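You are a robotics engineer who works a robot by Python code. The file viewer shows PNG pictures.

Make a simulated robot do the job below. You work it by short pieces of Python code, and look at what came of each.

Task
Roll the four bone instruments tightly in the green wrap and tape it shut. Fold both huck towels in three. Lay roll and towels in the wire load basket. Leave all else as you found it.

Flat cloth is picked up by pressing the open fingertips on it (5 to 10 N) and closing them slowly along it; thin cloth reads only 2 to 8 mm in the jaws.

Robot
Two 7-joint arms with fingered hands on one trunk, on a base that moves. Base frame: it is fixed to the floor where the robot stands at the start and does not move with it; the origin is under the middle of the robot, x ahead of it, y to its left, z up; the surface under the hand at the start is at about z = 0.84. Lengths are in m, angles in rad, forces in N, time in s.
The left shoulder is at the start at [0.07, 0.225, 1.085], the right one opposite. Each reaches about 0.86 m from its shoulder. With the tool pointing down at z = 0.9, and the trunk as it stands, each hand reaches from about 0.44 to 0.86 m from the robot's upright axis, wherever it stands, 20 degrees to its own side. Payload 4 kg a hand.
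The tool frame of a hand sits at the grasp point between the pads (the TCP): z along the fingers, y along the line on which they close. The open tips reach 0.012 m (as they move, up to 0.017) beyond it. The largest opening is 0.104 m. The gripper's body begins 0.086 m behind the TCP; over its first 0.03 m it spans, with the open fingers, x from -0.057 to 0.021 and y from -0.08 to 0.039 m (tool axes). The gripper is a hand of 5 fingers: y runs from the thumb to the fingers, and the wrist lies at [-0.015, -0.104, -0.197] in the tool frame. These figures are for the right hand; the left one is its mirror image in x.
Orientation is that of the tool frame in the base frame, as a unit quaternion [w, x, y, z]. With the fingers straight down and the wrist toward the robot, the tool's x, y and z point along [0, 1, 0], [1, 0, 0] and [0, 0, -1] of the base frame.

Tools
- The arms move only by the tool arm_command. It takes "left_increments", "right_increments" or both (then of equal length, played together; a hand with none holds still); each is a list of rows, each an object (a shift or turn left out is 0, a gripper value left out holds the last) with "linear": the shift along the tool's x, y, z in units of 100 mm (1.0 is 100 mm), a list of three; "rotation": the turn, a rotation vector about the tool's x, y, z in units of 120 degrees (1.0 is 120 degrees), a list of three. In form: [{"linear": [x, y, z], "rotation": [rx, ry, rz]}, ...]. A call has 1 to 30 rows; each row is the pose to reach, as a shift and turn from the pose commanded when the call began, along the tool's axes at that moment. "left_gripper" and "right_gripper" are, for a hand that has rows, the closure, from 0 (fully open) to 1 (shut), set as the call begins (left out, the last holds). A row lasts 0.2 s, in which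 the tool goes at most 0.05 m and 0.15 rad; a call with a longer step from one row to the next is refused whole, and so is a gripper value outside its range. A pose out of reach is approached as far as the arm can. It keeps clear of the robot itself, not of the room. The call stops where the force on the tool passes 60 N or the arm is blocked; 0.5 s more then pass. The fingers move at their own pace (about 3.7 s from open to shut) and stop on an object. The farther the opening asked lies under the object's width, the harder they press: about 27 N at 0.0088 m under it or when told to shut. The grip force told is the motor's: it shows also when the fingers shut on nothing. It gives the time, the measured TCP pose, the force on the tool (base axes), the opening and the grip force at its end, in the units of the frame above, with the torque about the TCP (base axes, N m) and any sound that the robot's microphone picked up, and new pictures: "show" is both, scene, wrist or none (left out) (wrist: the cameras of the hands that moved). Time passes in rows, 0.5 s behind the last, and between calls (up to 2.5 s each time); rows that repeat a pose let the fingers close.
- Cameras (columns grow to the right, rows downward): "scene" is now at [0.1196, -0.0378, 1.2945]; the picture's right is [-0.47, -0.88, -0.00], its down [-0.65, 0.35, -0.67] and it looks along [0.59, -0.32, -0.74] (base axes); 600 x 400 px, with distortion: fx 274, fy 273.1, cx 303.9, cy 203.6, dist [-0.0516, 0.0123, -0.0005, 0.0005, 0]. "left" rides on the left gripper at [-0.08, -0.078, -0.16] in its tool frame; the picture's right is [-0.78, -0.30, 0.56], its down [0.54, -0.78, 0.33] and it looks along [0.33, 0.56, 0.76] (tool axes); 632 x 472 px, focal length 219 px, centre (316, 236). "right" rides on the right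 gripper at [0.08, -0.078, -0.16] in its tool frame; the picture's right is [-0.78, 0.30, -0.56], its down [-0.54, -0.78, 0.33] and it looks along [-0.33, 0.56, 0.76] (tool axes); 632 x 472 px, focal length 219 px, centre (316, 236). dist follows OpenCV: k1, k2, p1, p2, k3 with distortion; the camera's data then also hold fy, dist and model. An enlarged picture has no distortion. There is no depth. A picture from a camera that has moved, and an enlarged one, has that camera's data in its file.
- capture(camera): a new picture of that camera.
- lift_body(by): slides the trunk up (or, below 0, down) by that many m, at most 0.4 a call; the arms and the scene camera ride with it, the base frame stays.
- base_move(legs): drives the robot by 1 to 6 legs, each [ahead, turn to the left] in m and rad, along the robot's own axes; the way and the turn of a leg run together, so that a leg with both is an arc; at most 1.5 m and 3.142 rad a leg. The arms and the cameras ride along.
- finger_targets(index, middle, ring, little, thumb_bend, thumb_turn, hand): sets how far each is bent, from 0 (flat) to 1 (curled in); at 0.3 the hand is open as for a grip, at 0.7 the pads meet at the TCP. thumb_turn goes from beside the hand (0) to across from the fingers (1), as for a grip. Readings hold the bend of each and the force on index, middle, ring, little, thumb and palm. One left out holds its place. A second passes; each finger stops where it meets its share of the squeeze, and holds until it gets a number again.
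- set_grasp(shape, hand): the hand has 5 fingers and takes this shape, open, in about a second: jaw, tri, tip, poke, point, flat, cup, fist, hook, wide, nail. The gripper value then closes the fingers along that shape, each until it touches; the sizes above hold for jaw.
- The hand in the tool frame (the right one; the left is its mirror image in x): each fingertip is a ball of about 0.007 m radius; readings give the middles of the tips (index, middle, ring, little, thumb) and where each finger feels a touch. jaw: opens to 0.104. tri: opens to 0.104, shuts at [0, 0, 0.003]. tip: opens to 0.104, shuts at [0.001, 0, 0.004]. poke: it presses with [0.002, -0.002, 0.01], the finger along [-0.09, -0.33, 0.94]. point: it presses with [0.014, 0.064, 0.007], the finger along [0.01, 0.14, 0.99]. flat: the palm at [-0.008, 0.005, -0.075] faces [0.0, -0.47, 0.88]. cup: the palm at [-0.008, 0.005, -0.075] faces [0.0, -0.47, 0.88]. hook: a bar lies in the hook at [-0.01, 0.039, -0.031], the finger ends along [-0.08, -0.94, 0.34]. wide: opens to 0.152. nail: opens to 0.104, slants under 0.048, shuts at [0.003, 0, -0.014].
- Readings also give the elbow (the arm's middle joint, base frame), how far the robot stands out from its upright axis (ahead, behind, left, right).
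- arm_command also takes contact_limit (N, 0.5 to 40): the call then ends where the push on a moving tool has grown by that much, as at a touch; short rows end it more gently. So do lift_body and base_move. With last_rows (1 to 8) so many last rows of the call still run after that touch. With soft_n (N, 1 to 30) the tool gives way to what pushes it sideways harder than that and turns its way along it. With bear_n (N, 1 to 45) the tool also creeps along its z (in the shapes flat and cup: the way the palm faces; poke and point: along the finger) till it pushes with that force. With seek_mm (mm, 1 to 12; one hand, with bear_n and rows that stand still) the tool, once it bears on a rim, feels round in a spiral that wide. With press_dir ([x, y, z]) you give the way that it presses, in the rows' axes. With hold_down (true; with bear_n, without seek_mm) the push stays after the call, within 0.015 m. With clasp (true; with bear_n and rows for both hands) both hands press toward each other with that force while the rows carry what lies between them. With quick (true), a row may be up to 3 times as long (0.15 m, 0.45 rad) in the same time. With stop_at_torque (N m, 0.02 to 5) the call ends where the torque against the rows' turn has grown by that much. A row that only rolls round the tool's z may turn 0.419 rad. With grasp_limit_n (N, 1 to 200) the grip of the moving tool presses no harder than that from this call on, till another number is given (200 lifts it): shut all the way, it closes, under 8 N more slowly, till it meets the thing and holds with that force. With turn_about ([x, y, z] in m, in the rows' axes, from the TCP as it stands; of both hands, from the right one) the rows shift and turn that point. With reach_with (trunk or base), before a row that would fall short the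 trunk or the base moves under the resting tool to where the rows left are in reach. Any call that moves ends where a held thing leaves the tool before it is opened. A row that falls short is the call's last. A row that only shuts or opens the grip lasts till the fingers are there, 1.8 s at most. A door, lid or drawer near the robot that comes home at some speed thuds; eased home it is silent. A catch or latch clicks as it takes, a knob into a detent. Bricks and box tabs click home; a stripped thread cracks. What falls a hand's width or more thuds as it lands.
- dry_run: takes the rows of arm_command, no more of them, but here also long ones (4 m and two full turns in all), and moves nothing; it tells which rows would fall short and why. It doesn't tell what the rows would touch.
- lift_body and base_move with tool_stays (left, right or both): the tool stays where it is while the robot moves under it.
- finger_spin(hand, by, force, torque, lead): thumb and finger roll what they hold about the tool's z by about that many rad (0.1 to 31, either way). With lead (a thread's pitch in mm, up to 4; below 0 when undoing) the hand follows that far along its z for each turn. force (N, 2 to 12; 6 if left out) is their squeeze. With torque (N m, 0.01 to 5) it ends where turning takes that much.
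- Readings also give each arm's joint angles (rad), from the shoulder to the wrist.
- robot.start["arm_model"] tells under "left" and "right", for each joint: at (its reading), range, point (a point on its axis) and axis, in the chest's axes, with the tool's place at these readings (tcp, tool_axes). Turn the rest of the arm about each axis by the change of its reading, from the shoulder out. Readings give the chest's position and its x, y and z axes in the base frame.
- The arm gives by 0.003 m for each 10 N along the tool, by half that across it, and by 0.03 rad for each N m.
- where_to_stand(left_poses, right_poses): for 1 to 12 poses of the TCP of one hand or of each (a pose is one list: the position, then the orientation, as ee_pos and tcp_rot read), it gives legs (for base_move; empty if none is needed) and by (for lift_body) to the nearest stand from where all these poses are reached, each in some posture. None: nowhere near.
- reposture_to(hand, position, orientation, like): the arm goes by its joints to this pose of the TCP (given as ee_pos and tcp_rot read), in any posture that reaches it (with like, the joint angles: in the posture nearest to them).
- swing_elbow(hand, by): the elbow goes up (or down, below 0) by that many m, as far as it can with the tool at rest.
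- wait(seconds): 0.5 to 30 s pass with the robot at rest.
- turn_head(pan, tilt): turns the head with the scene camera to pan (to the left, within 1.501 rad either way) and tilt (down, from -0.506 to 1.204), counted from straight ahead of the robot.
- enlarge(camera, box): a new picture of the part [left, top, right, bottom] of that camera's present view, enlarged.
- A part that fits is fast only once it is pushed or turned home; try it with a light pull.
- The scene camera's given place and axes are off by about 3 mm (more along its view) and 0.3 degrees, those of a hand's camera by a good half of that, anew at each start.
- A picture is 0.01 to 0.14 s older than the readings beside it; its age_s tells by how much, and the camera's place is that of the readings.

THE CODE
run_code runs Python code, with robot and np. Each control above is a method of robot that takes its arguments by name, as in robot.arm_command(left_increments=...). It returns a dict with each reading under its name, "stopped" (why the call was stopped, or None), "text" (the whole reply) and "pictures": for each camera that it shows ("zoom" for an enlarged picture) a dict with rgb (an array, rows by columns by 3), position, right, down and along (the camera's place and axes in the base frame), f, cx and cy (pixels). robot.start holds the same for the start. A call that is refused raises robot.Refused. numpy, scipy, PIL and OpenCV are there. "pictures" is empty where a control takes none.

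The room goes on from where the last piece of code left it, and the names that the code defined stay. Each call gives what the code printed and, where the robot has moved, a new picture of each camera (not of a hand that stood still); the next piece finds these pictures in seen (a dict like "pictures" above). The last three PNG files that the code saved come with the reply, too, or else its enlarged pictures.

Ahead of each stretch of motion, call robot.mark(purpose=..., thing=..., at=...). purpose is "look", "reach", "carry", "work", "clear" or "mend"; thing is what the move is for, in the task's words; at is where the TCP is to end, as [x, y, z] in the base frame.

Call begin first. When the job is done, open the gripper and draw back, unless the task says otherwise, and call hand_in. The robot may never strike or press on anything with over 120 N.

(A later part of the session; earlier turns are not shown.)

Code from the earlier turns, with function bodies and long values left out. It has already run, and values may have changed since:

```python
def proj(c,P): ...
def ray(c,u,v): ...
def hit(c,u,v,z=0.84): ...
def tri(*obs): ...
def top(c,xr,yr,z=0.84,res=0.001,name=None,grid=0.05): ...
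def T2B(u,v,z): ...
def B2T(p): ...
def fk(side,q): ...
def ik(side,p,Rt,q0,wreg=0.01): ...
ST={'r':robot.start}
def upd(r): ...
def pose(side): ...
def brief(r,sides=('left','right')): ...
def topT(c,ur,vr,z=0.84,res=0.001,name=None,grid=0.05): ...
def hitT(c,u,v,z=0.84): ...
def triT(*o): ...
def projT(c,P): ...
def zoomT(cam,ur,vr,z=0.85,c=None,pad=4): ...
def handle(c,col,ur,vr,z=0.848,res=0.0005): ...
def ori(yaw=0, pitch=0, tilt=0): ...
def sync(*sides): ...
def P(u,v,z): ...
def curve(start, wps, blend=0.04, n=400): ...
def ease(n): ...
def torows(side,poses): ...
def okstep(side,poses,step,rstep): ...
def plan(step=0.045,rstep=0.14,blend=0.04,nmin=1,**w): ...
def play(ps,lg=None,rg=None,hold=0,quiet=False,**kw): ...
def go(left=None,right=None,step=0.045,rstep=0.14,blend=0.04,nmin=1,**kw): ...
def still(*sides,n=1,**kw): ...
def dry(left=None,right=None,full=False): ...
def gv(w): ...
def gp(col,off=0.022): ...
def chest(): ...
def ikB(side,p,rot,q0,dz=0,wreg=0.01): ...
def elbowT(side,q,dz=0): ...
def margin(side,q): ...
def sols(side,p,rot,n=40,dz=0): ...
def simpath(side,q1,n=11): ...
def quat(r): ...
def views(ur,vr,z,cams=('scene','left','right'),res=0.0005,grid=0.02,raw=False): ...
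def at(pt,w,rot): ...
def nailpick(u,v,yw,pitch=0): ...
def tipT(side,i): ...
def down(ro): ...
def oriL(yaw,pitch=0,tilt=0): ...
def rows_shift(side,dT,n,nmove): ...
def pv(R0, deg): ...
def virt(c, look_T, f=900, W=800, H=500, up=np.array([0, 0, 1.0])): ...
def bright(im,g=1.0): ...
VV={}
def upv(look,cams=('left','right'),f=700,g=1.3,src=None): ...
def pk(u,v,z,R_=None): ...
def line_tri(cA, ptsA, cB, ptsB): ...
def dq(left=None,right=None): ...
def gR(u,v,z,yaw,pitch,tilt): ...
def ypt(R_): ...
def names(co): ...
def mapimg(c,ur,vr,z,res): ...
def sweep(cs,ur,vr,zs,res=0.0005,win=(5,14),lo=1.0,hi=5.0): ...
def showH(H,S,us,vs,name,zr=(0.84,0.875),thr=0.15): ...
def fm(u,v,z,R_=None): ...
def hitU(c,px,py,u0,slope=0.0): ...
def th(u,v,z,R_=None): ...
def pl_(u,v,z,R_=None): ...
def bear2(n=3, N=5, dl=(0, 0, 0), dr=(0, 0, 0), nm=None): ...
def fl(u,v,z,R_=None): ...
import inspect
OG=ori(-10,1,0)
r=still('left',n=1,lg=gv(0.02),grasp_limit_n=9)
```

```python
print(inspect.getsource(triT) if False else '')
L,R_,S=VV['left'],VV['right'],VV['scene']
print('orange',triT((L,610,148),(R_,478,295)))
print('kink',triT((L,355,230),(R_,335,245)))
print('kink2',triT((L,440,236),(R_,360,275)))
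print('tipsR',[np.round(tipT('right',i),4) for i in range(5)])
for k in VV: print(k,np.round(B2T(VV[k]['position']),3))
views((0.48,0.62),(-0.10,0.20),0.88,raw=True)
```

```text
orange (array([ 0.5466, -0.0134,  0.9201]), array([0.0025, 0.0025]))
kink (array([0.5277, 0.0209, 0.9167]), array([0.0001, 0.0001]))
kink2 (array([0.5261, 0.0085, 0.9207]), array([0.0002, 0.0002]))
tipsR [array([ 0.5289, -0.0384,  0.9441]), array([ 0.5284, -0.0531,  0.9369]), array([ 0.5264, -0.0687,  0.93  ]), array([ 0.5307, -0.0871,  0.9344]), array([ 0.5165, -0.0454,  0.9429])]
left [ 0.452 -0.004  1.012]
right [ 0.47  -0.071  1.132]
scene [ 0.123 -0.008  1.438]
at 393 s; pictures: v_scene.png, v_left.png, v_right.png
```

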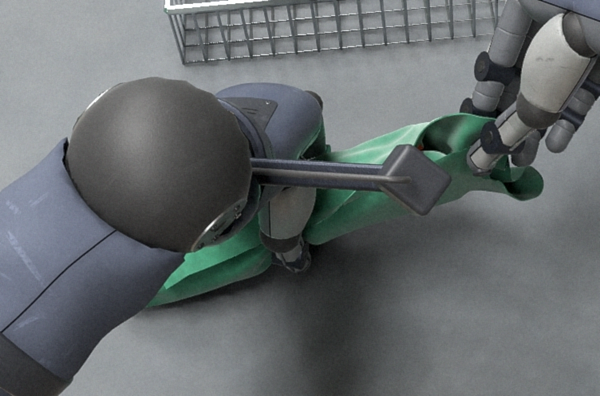

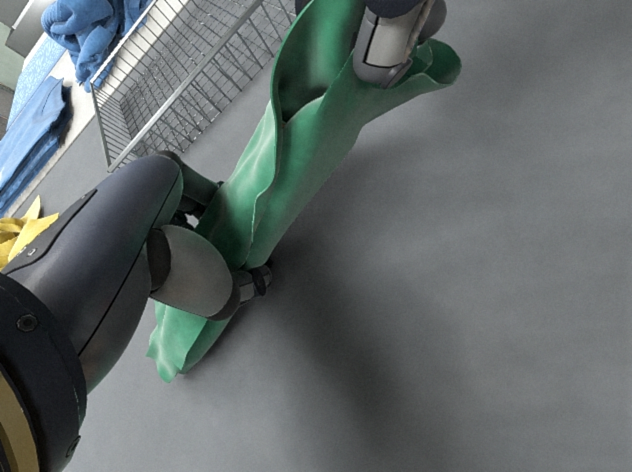

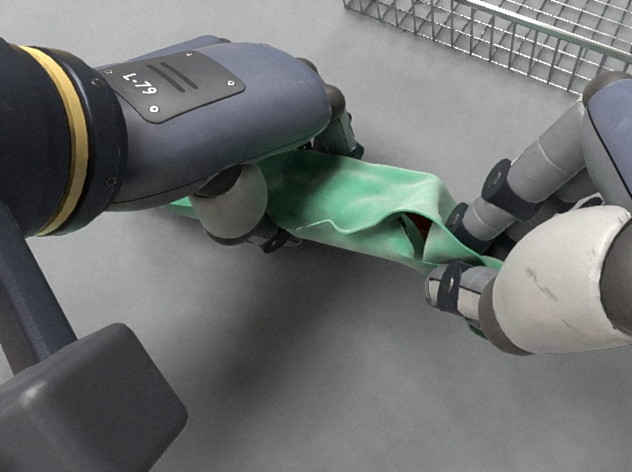

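```python
way=[(P(0.516,-0.052,0.925),ori(8,15,-32)),(P(0.512,-0.057,0.900),ori(8,38,-32)),(P(0.514,-0.060,0.878),ori(8,58,-30))]
dq(right=way)
robot.mark(purpose='work',thing='roll the wrap edge tight over the bundle',at=list(way[-1][0]))
r=go(right=way,step=0.012,rstep=0.1)
brief(r)
views((0.46,0.64),(-0.10,0.20),0.88,raw=True)
```

```text
t 396.2 stopped None
  right T [ 0.5135 -0.0607  0.8777] F [-2.8, 0.2, 0.4] w 0.0 g 15.6 ff [0.0, 0.1, 0.0, 0.0, 0.1, 0.0] q [-0.155, 0.175, -0.25, 1.719, -0.871, 0.34, 1.285]
t 396.2 stopped None
  left T [0.5458 0.0604 0.8542] F [-1.7, 0.0, 2.3] w 0.0128 g 0.6 ff [0.0, 0.1, 0.1, 0.1, 0.1, 0.1] q [0.555, 0.356, -0.846, 1.775, 0.223, -1.356, 0.73]
  right T [ 0.5135 -0.0607  0.8777] F [-2.8, 0.2, 0.4] w 0.0 g 15.6 ff [0.0, 0.1, 0.0, 0.0, 0.1, 0.0] q [-0.155, 0.175, -0.25, 1.719, -0.871, 0.34, 1.285]
at 396 s; pictures: scene, right, v_scene.png, v_left.png, v_right.png
```

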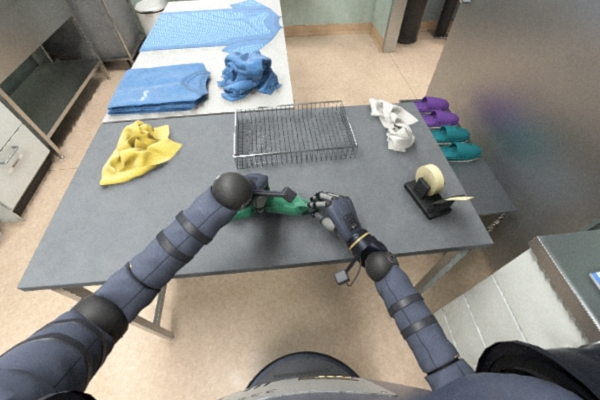

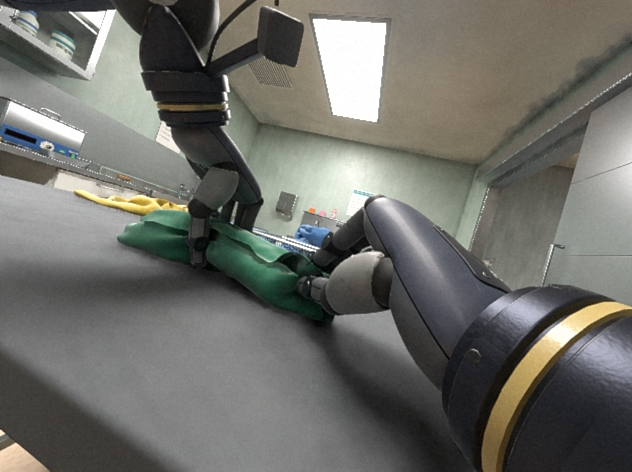

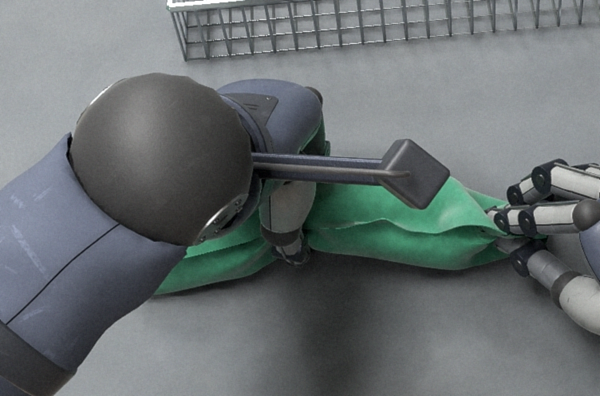

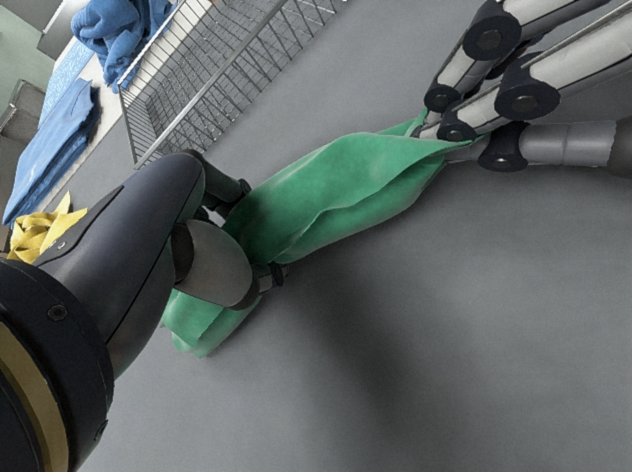

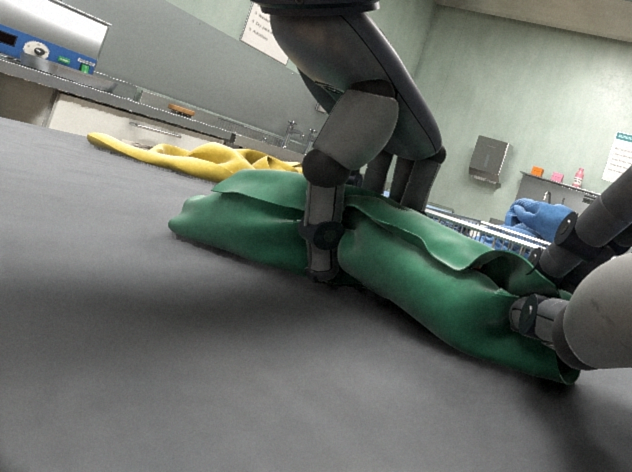

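```python
upv((0.545,0.04,0.87),cams=('left','right'),f=600)
for k in ('left','right'): print(k,np.round(B2T(VV[k]['position']),3))
print([np.round(tipT('left',i),4) for i in range(5)],ST['r'].get('left_bend'))
print([np.round(tipT('right',i),4) for i in range(5)])
```

```text
left [ 0.453 -0.004  1.012]
right [ 0.325 -0.098  0.909]
[array([0.5558, 0.0532, 0.8507]), array([0.5584, 0.0693, 0.85  ]), array([0.5566, 0.0878, 0.8538]), array([0.5632, 0.1007, 0.8668]), array([0.5267, 0.0632, 0.8507])] [0.67, 0.67, 0.7, 0.69, 0.62, 1.0]
[array([ 0.5168, -0.0537,  0.8812]), array([ 0.5236, -0.0676,  0.876 ]), array([ 0.5295, -0.0824,  0.8695]), array([ 0.5284, -0.1013,  0.8733]), array([ 0.5126, -0.0596,  0.8688])]
at 396 s; pictures: u_left.png, u_right.png
```

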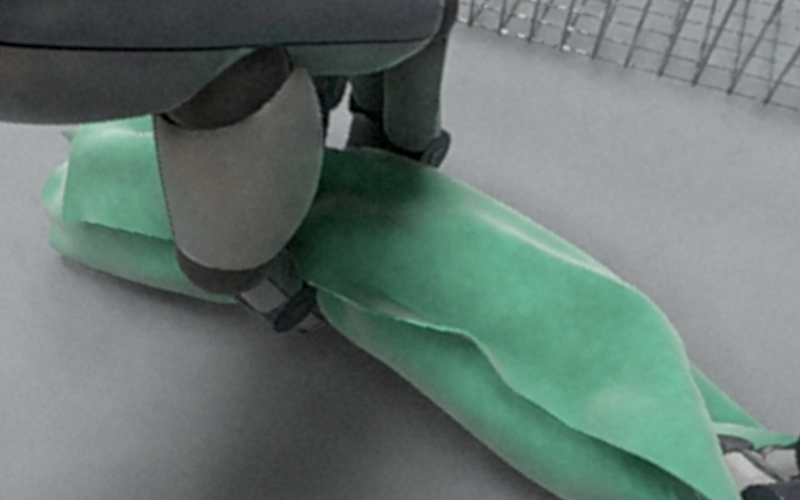

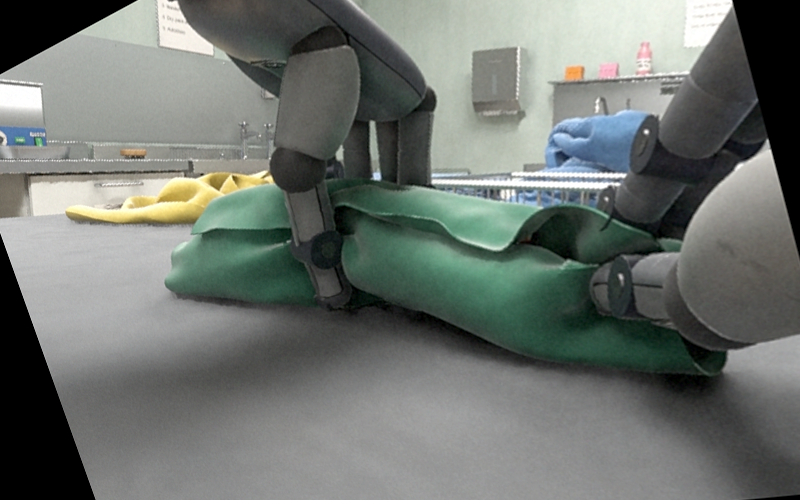

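```python
r=robot.enlarge(camera='scene',box=[395,150,495,230])
ZT=r['pictures']['zoom']
from PIL import Image
Image.fromarray(ZT['rgb']).resize((ZT['rgb'].shape[1]*2,ZT['rgb'].shape[0]*2),Image.LANCZOS).save('tape.png')
print(ZT['rgb'].shape, np.round(B2T(ZT['position']),3))
for p in [(0.36,-0.51,0.893),(0.315,-0.506,0.965)]:
    t=B2T(np.array(p)); print(t, projT(ZT,t))
```

```text
(396, 600, 3) [ 0.123 -0.007  1.438]
[ 0.4811 -0.3978  0.893 ] [295.7372 255.6682]
[ 0.4366 -0.4057  0.965 ] [421.3591 239.3143]
at 396 s; pictures: tape.png
```

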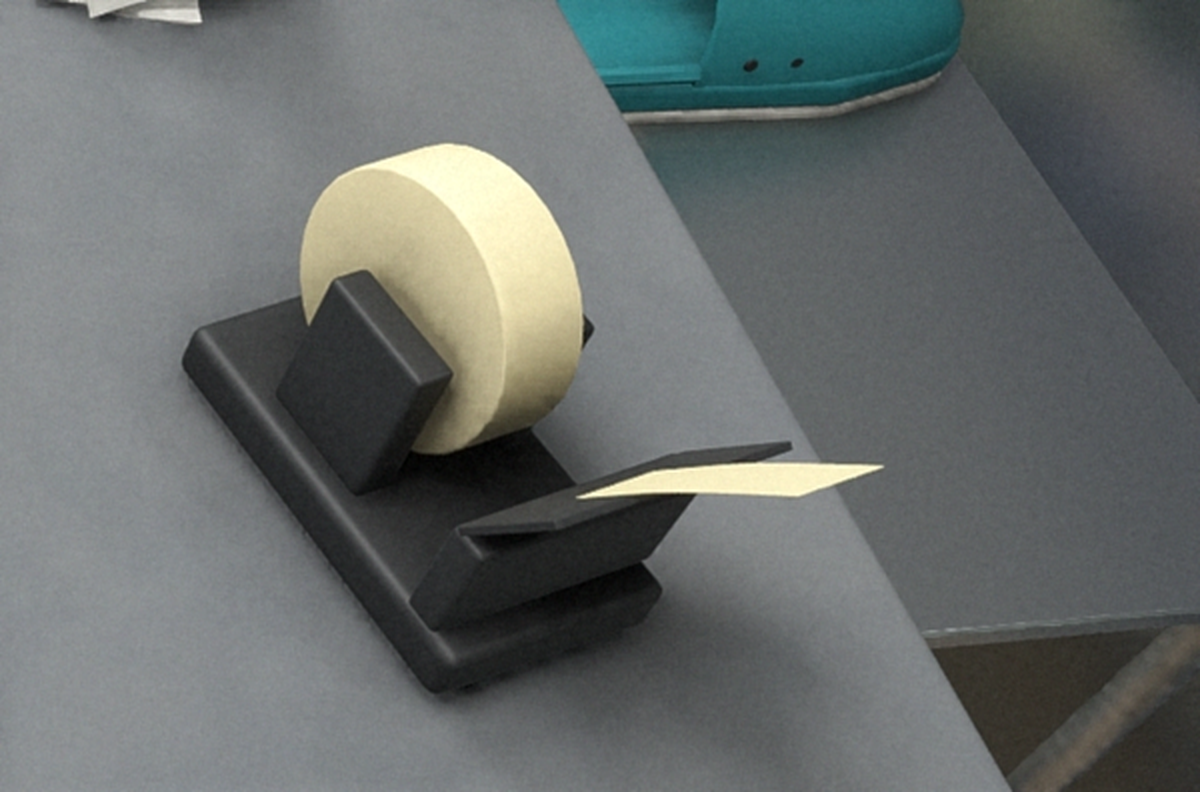

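```python
a=hitT(ZT,185/2,372/2,0.842); b=hitT(ZT,435/2,690/2,0.842); c=hitT(ZT,658/2,612/2,0.842)
print(a,b,c, np.degrees(np.arctan2(a[1]-b[1],a[0]-b[0])), np.degrees(np.arctan2(c[0]-b[0],-(c[1]-b[1]))))
pR,oR=pose('right')
way=[(P(0.495,-0.085,0.895),ori(8,56,-30)),(P(0.45,-0.20,0.97),ori(8,45,-15)),(P(0.405,-0.40,1.015),ori(8,35,0))]
dq(right=way)
```

```text
[ 0.5751 -0.3372  0.842 ] [ 0.4623 -0.3689  0.842 ] [ 0.4802 -0.4385  0.842 ] 15.740245673997535 14.458812289276315
at 396 s; pictures: scene
```

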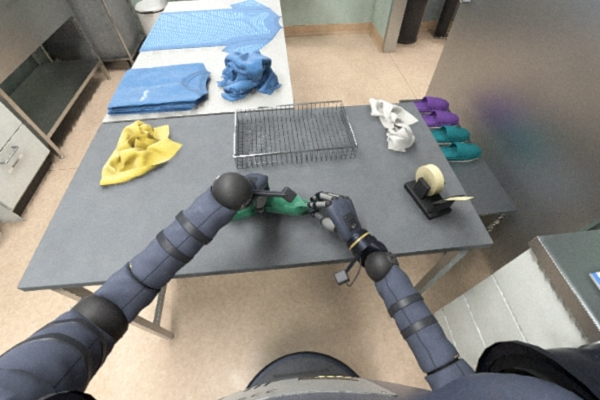

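```python
S=seen['scene']
for z in (0.7,0.8,0.9): print(z,hitT(S,536,236,z),hitT(S,600,233,z),hitT(S,600,300,z))
way=[(P(0.495,-0.085,0.895),ori(8,56,-30)),(P(0.45,-0.20,0.97),ori(10,45,-15)),(P(0.405,-0.412,1.015),ori(15,35,0))]
print(dq(right=way))
print(ST['r'].get('right_elbow'))
```

```text
0.7 [ 0.4487 -0.7753  0.7   ] [ 0.435 -0.995  0.7  ] [ 0.2396 -0.8372  0.7   ]
0.8 [ 0.4044 -0.6712  0.8   ] [ 0.3927 -0.8611  0.8   ] [ 0.2237 -0.7247  0.8   ]
0.9 [ 0.3602 -0.5671  0.9   ] [ 0.3503 -0.7272  0.9   ] [ 0.2079 -0.6122  0.9   ]
every row is in reach
[-0.036, -0.278, 0.911]
at 396 s; pictures: scene
```

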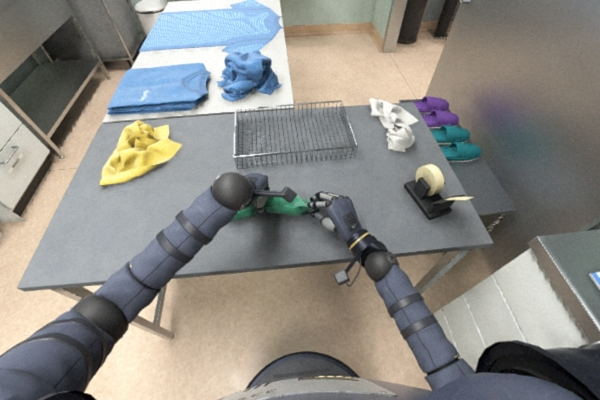

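```python
robot.mark(purpose='clear',thing='wrap end',at=list(way[0][0]))
r=still('right',n=1,rg=gv(0.032))
robot.mark(purpose='reach',thing='tape strip',at=list(way[-1][0]))
r=go(right=way,step=0.04,rg=gv(0.04))
brief(r); print(r.get('right_elbow'))
views((0.46,0.64),(-0.10,0.20),0.88,cams=('scene','left'),raw=True)
```

```text
t 397.2 stopped None
  right T [ 0.5136 -0.0607  0.8781] F [-2.7, 0.5, 0.6] w 0.0328 g 0.0 ff [0.0, 0.0, 0.0, 0.0, 0.1, 0.0] q [-0.154, 0.178, -0.251, 1.721, -0.869, 0.337, 1.286]
t 401.9 stopped None
  right T [ 0.4052 -0.4129  1.0162] F [-0.9, 1.2, -1.3] w 0.0396 g 0.1 ff [0.1, 0.0, 0.0, 0.0, 0.0, 0.0] q [-0.702, 0.675, 0.815, 2.238, 1.48, -0.693, -0.499]
t 401.9 stopped None
  left T [0.5457 0.0603 0.8543] F [-0.9, 1.2, 1.9] w 0.0128 g 0.8 ff [0.1, 0.0, 0.0, 0.0, 0.1, 0.0] q [0.555, 0.356, -0.846, 1.773, 0.223, -1.356, 0.73]
  right T [ 0.4052 -0.4129  1.0162] F [-0.9, 1.2, -1.3] w 0.0396 g 0.1 ff [0.1, 0.0, 0.0, 0.0, 0.0, 0.0] q [-0.702, 0.675, 0.815, 2.238, 1.48, -0.693, -0.499]
[-0.194, -0.406, 1.038]
at 402 s; pictures: scene, right, v_scene.png, v_left.png
```

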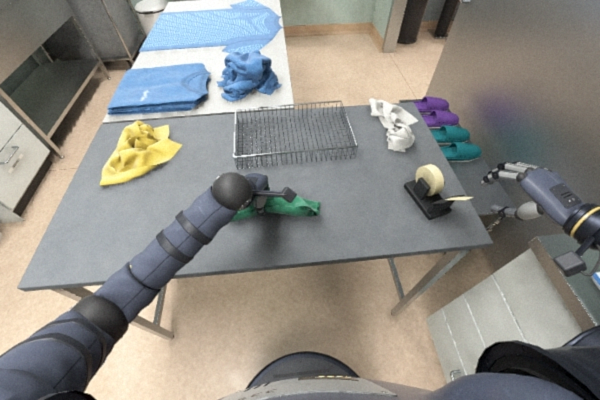

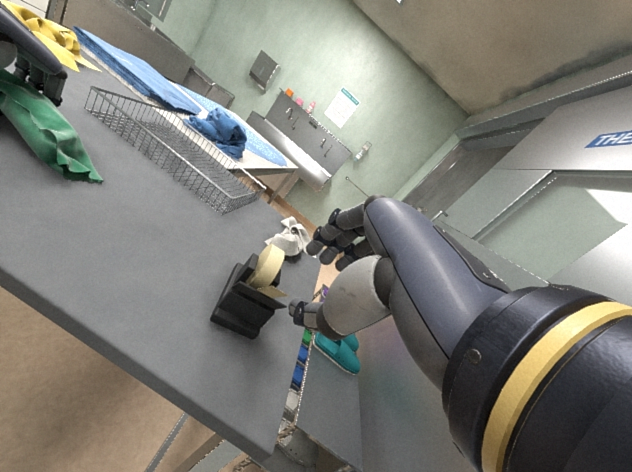

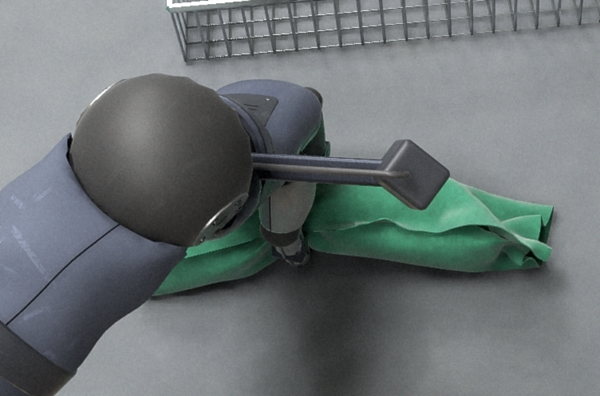

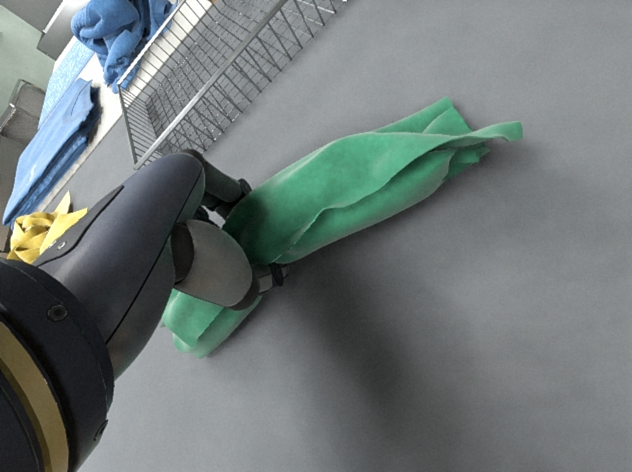

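```python
r=robot.enlarge(camera='right',box=[205,235,325,345])
ZR=r['pictures']['zoom']
Image.fromarray(ZR['rgb']).resize((ZR['rgb'].shape[1]*2,ZR['rgb'].shape[0]*2),Image.LANCZOS).save('tapeR.png')
r=robot.enlarge(camera='scene',box=[425,175,515,235])
ZS=r['pictures']['zoom']
Image.fromarray(ZS['rgb']).resize((ZS['rgb'].shape[1]*2,ZS['rgb'].shape[0]*2),Image.LANCZOS).save('tapeS.png')
print(ZR['rgb'].shape,ZS['rgb'].shape)
```

```text
(472, 632, 3) (396, 600, 3)
at 402 s; pictures: tapeR.png, tapeS.png
```

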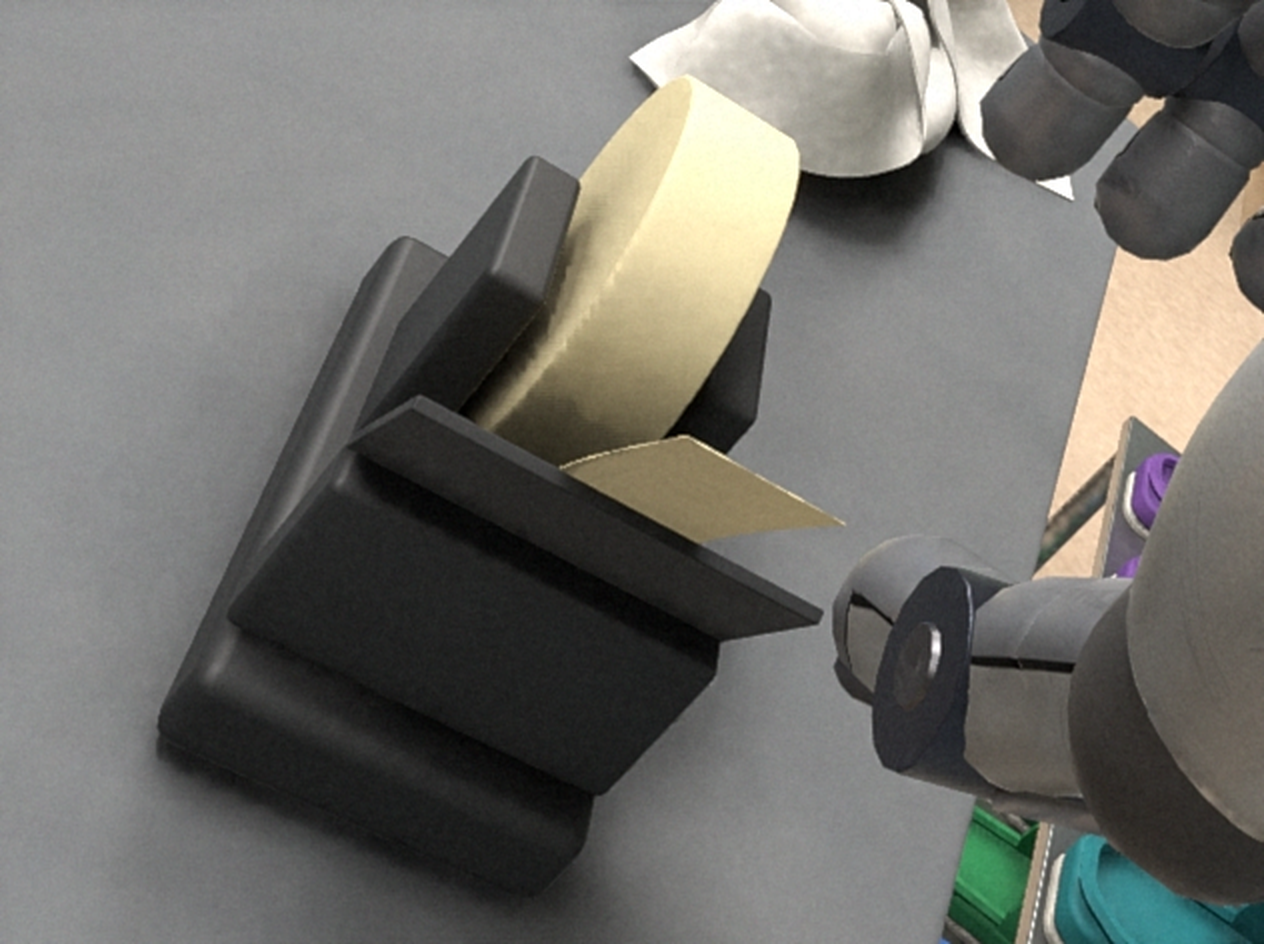

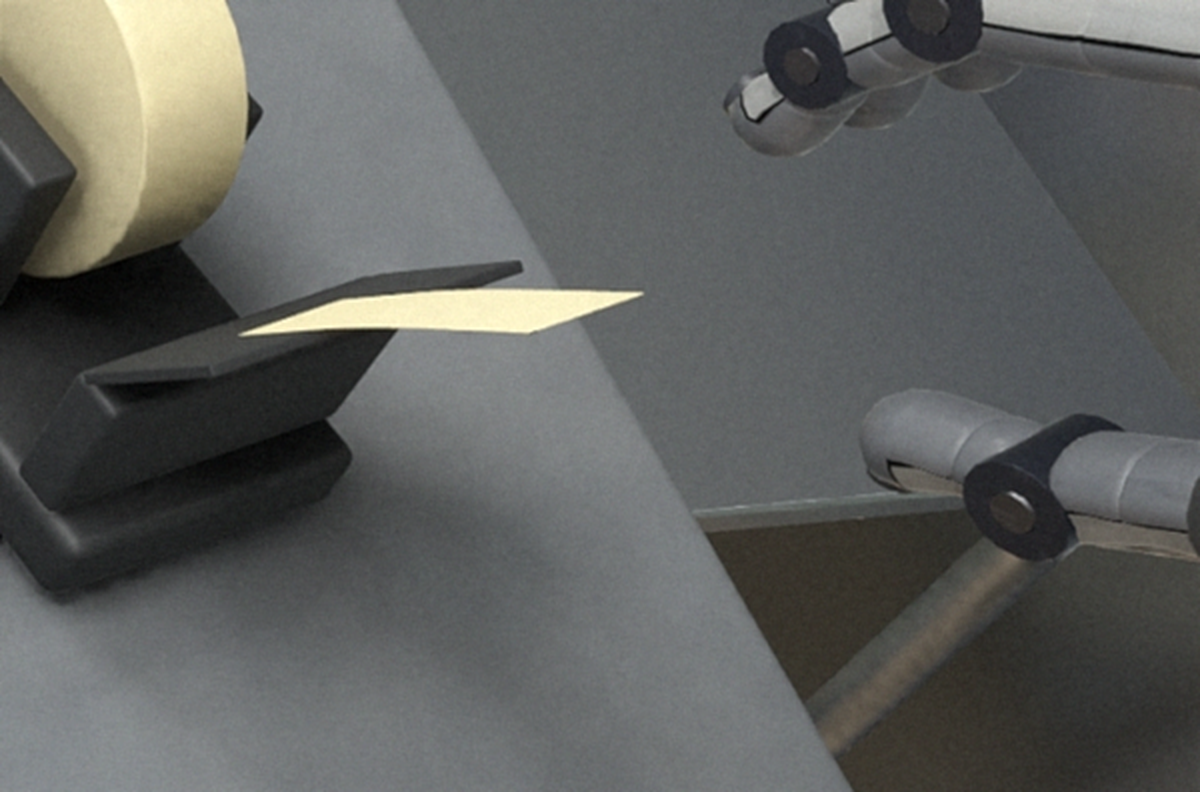

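```python
h=lambda c,x,y:(c,x/2,y/2)
tl=triT(h(ZR,686,436),h(ZS,531,333)); tr=triT(h(ZR,845,524),h(ZS,644,293))
pl=triT(h(ZR,417,399),h(ZS,212,369)); pr=triT(h(ZR,822,614),h(ZS,521,263))
pb=triT(h(ZR,352,444),h(ZS,84,378))
for n,x in zip('tl tr pl pr pb'.split(),(tl,tr,pl,pr,pb)): print(n,x)
print('width',np.linalg.norm(tl[0]-tr[0]),'plate',np.linalg.norm(pl[0]-pr[0]), (pl[0]-pb[0]))
d=pl[0]-pb[0]; print('plate elev',np.degrees(np.arctan2(d[2],np.hypot(d[0],d[1]))))
tipc=(tl[0]+tr[0])/2; pc=(pl[0]+pr[0])/2; d=tipc-pc
print(tipc,pc,np.linalg.norm(d),np.degrees(np.arctan2(d[2],np.hypot(d[0],d[1]))),np.degrees(np.arctan2(-d[1],-d[0])))
w=tl[0]-tr[0]; print('yaw',np.degrees(np.arctan2(-w[0],w[1])))
```

```text
tl (array([ 0.4329, -0.3935,  0.9657]), array([0.0005, 0.0005]))
tr (array([ 0.4392, -0.4168,  0.9655]), array([0.0005, 0.0005]))
pl (array([ 0.4566, -0.3638,  0.927 ]), array([0.0005, 0.0005]))
pr (array([ 0.4742, -0.4308,  0.9268]), array([0.0005, 0.0005]))
pb (array([ 0.4766, -0.3593,  0.8971]), array([0.0005, 0.0005]))
width 0.024130326003612455 plate 0.0692581822676343 [-0.02   -0.0045  0.0299]
plate elev 55.54568097620783
[ 0.4361 -0.4051  0.9656] [ 0.4654 -0.3973  0.9269] 0.04920419577850454 51.89664512471836 14.960668741887282
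yaw 15.184996427320034
at 402 s; pictures: none, as the robot has not moved
```

```python
OT=ori(15,40,0)
dT=np.array([np.cos(np.radians(15))*np.cos(np.radians(50)),np.sin(np.radians(15))*np.cos(np.radians(50)),-np.sin(np.radians(50))])
pin=tipc+0.011*dT
g=at([-0.001,-0.0005,0.004],P(*pin),OT)
print(B2T(g[0]))
pre=(g[0]-OT.apply([0,0,0.025]),OT)
print(dq(right=[pre,g]))
robot.mark(purpose='reach',thing='tape strip',at=list(g[0]))
r=go(right=[pre,g],step=0.02,rg=gv(0.025))
r=still('right',n=1,rg=1.0,grasp_limit_n=14)
brief(r,('right',))
r=robot.enlarge(camera='right',box=[225,235,345,345])
Image.fromarray(r['pictures']['zoom']['rgb']).save('tapeR.png')
r=robot.enlarge(camera='scene',box=[425,165,515,235])
Image.fromarray(r['pictures']['zoom']['rgb']).save('tapeS.png')
```

```text
[ 0.4405 -0.4029  0.9606]
every row is in reach
t 403.4 stopped None
  right T [ 0.4406 -0.4033  0.9612] F [-3.4, -0.2, 0.1] w 0.0272 g 0.1 ff [0.0, 0.0, 0.0, 0.0, 0.0, 0.1] q [-0.564, 0.604, 0.581, 2.086, 1.532, -0.562, -0.756]
t 404.9 stopped None
  right T [ 0.4403 -0.4034  0.9613] F [-3.6, -0.2, 0.4] w 0.0 g 7.0 ff [0.1, 0.0, 0.1, 0.1, 0.0, 0.1] q [-0.565, 0.604, 0.583, 2.086, 1.532, -0.562, -0.754]
t 404.9 stopped None
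  right T [ 0.4403 -0.4034  0.9613] F [-3.6, -0.2, 0.4] w 0.0 g 7.0 ff [0.1, 0.0, 0.1, 0.1, 0.0, 0.1] q [-0.565, 0.604, 0.583, 2.086, 1.532, -0.562, -0.754]
at 405 s; pictures: scene, right, tapeR.png, tapeS.png
```

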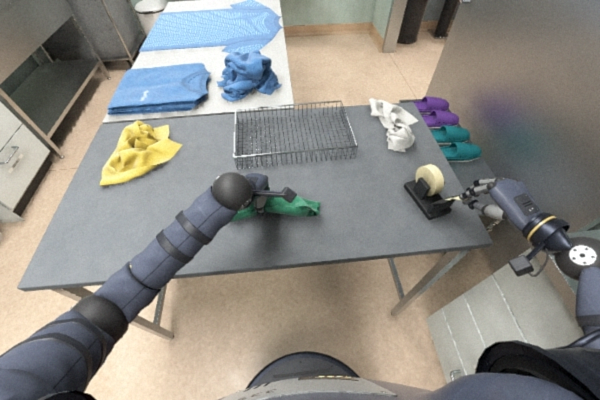

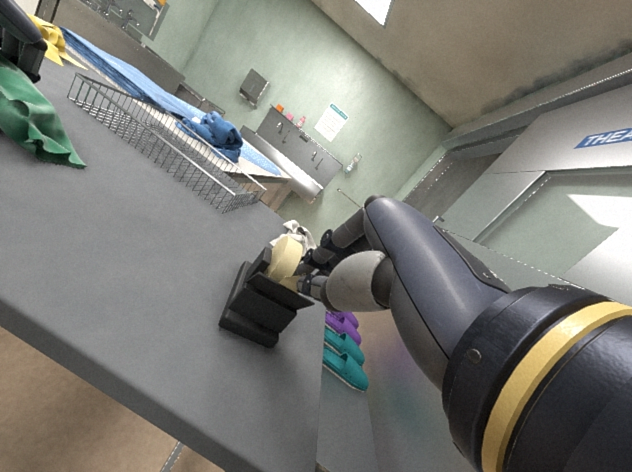

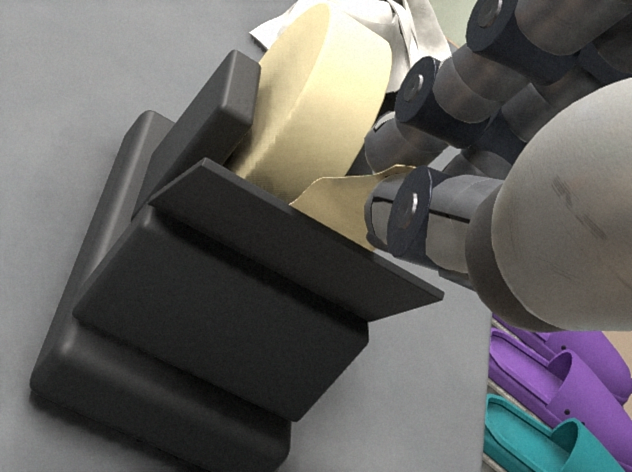

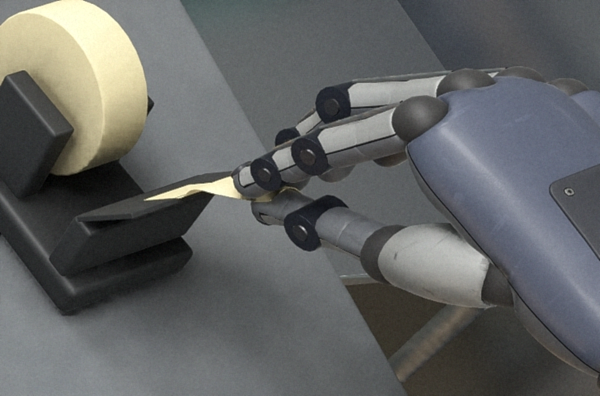

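```python
p0=B2T(pose('right')[0])
fw=np.array([np.cos(np.radians(15)),np.sin(np.radians(15)),0]); up=np.array([0,0,1.])
way=[(P(*(p0+0.016*fw+0.010*up)),ori(15,30,0)),(P(*(p0+0.030*fw+0.022*up)),ori(15,20,0)),(P(*(p0+0.036*fw+0.045*up)),ori(15,15,0))]
print(dq(right=way))
robot.mark(purpose='work',thing='peel the tape strip off the dispenser',at=list(way[-1][0]))
r=go(right=way,step=0.007,rstep=0.08)
brief(r,('right',)); print(r['text'][-300:])
r=robot.enlarge(camera='right',box=[205,215,345,365])
Image.fromarray(r['pictures']['zoom']['rgb']).save('tapeR.png')
r=robot.enlarge(camera='scene',box=[400,140,520,235])
Image.fromarray(r['pictures']['zoom']['rgb']).save('tapeS.png')
```

```text
every row is in reach
t 408.9 stopped None
  right T [ 0.4755 -0.3943  1.0075] F [-1.7, 2.1, -2.8] w 0.0 g 13.9 ff [0.1, 0.0, 0.0, 0.0, 0.0, 0.0] q [-0.271, 1.045, 0.412, 2.11, 1.143, -0.998, 0.028]
t 408.9 stopped None
  right T [ 0.4755 -0.3943  1.0075] F [-1.7, 2.1, -2.8] w 0.0 g 13.9 ff [0.1, 0.0, 0.0, 0.0, 0.0, 0.0] q [-0.271, 1.045, 0.412, 2.11, 1.143, -0.998, 0.028]
6, -3.316]
trunk travel left (down, up): [-0.732, 0.208]
robot x, y, heading: [-0.0006, 0.0019, -0.265]
stands out: [0.6, 0.27, 0.4, 0.59]
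chest position: [0.0002, -0.0001, 1.2365]
chest axes: [[0.9646, -0.2637, -0.0002], [0.2637, 0.9646, 0.0], [0.0002, -0.0001, 1.0]]
head pan, tilt: [-0.101, 0.948]
at 409 s; pictures: scene, right, tapeR.png, tapeS.png
```

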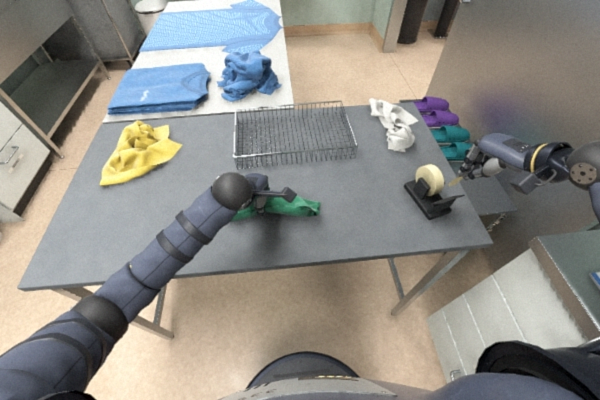

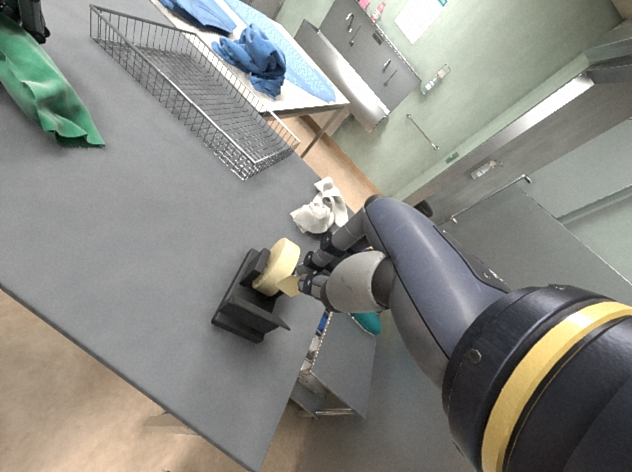

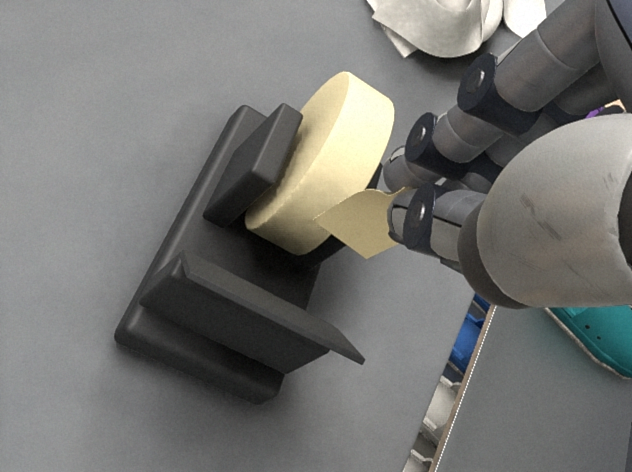

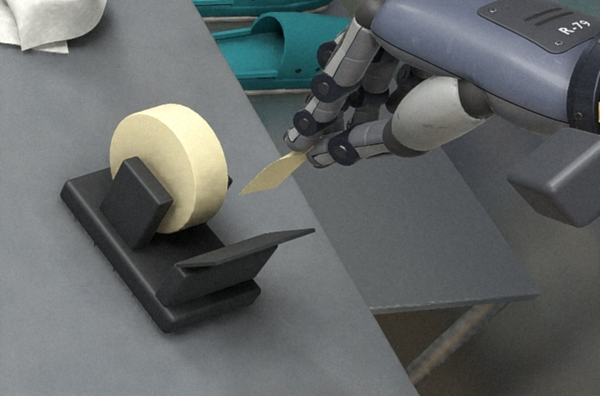

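```python
ZS=r['pictures']['zoom']
ZR=robot.enlarge(camera='right',box=[265,255,315,305])['pictures']['zoom']
Image.fromarray(ZR['rgb']).save('tapeR.png')
ZS=robot.enlarge(camera='scene',box=[435,160,485,200])['pictures']['zoom']
Image.fromarray(ZS['rgb']).save('tapeS.png')
```

```text
at 409 s; pictures: tapeR.png, tapeS.png
```

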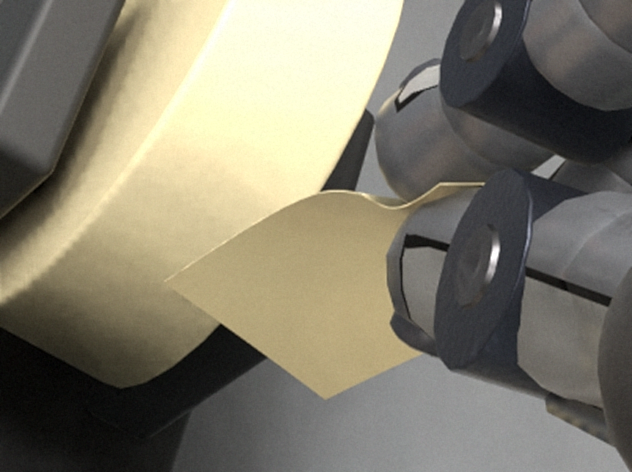

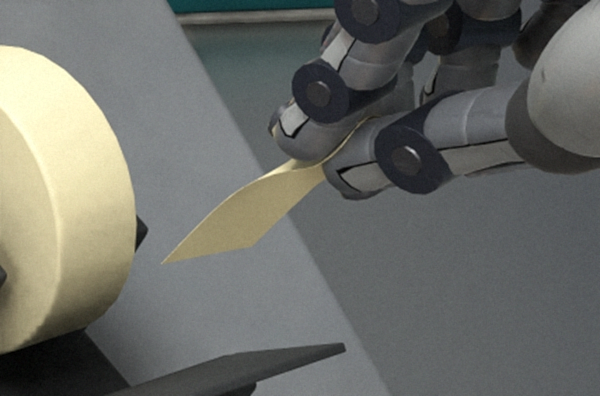

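```python
c1=triT((ZR,163,280),(ZS,161,263)); c2=triT((ZR,326,399),(ZS,254,246))
print(c1,c2,np.linalg.norm(c1[0]-c2[0]))
pR,oR=pose('right')
for c in (c1,c2): print(oR.inv().apply(P(*c[0])-pR))
TAPE_END=oR.inv().apply(P(*((c1[0]+c2[0])/2))-pR); print(TAPE_END)
# roll geometry from the left camera now
upv((0.545,0.02,0.88),cams=('left',),f=600,src={'left':robot.capture(camera='left')['pictures']['left']})
```

```text
(array([ 0.4901, -0.3823,  0.9453]), array([0.0006, 0.0006])) (array([ 0.4924, -0.4063,  0.9461]), array([0.0007, 0.0007])) 0.024078506944416853
[0.0079 0.0008 0.0645]
[-0.0158 -0.003   0.0627]
[-0.0039 -0.0011  0.0636]
at 409 s; pictures: u_left.png
```

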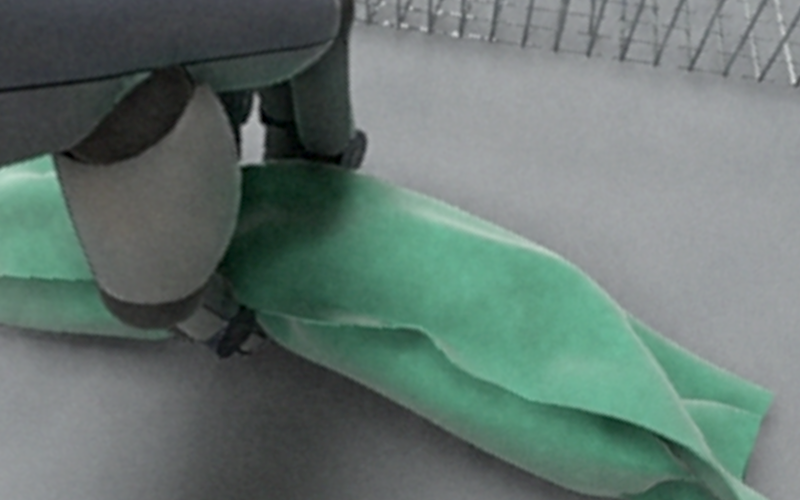

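```python
from scipy.spatial.transform import Rotation as Rot
sync()
vax=P(0,1,0)-P(0,0,0)
pL,oL=pose('left')
RC=oL.inv().apply(P(0.545,0.06,0.874)-pL); print(RC)
oL0=oL
def Lp(deg,c): 
    o=Rot.from_rotvec(vax*np.radians(deg))*oL0
    return at(RC,P(*c),o)
lw=[Lp(0,(0.545,0.06,0.888)),Lp(20,(0.545,0.06,0.905)),Lp(42,(0.545,0.06,0.912))]
OTp=ori(0,58,-8)
rw=[(P(0.47,-0.33,1.03),ori(12,25,0)),(P(0.47,-0.12,1.02),ori(4,48,-8)),(P(0.485,0.0,0.995),OTp)]
print(dq(left=lw,right=rw))
print(B2T(rw[-1][0]+OTp.apply(TAPE_END)))
```

```text
[-0.0005 -0.0002 -0.0197]
every row is in reach
[0.5383 0.0049 0.9604]
at 409 s; pictures: scene
```

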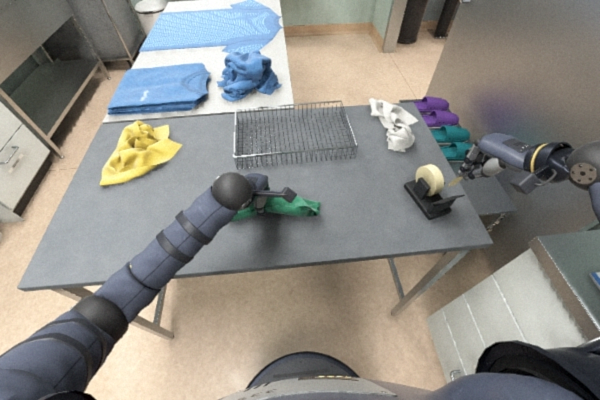

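```python
OTp=ori(0,60,-12)
e=lambda u,v,z,o=None:at(TAPE_END,P(u,v,z),OTp if o is None else o)
rw=[(P(0.47,-0.33,1.03),ori(12,25,0)),(P(0.475,-0.12,1.0),ori(4,50,-10)),e(0.548,0.018,0.925)]
print(dq(right=rw),B2T(rw[-1][0]))
robot.mark(purpose='carry',thing='tape strip to the roll',at=list(rw[-1][0]))
r=go(right=rw,step=0.04)
brief(r)
views((0.47,0.60),(-0.04,0.10),0.89,raw=True)
```

```text
every row is in reach [0.494  0.0086 0.9575]
t 412.7 stopped None
  right T [0.4943 0.0092 0.9589] F [-2.8, 1.0, 0.9] w 0.0 g 13.8 ff [0.0, 0.0, 0.0, 0.1, 0.0, 0.0] q [-0.157, 0.054, -0.66, 1.972, -1.438, -0.483, 1.403]
t 412.7 stopped None
  left T [0.5457 0.0602 0.8543] F [-1.9, 1.2, 3.0] w 0.0128 g 0.2 ff [0.0, 0.0, 0.0, 0.0, 0.0, 0.1] q [0.555, 0.356, -0.846, 1.773, 0.223, -1.356, 0.73]
  right T [0.4943 0.0092 0.9589] F [-2.8, 1.0, 0.9] w 0.0 g 13.8 ff [0.0, 0.0, 0.0, 0.1, 0.0, 0.0] q [-0.157, 0.054, -0.66, 1.972, -1.438, -0.483, 1.403]
at 413 s; pictures: scene, right, v_scene.png, v_left.png, v_right.png
```

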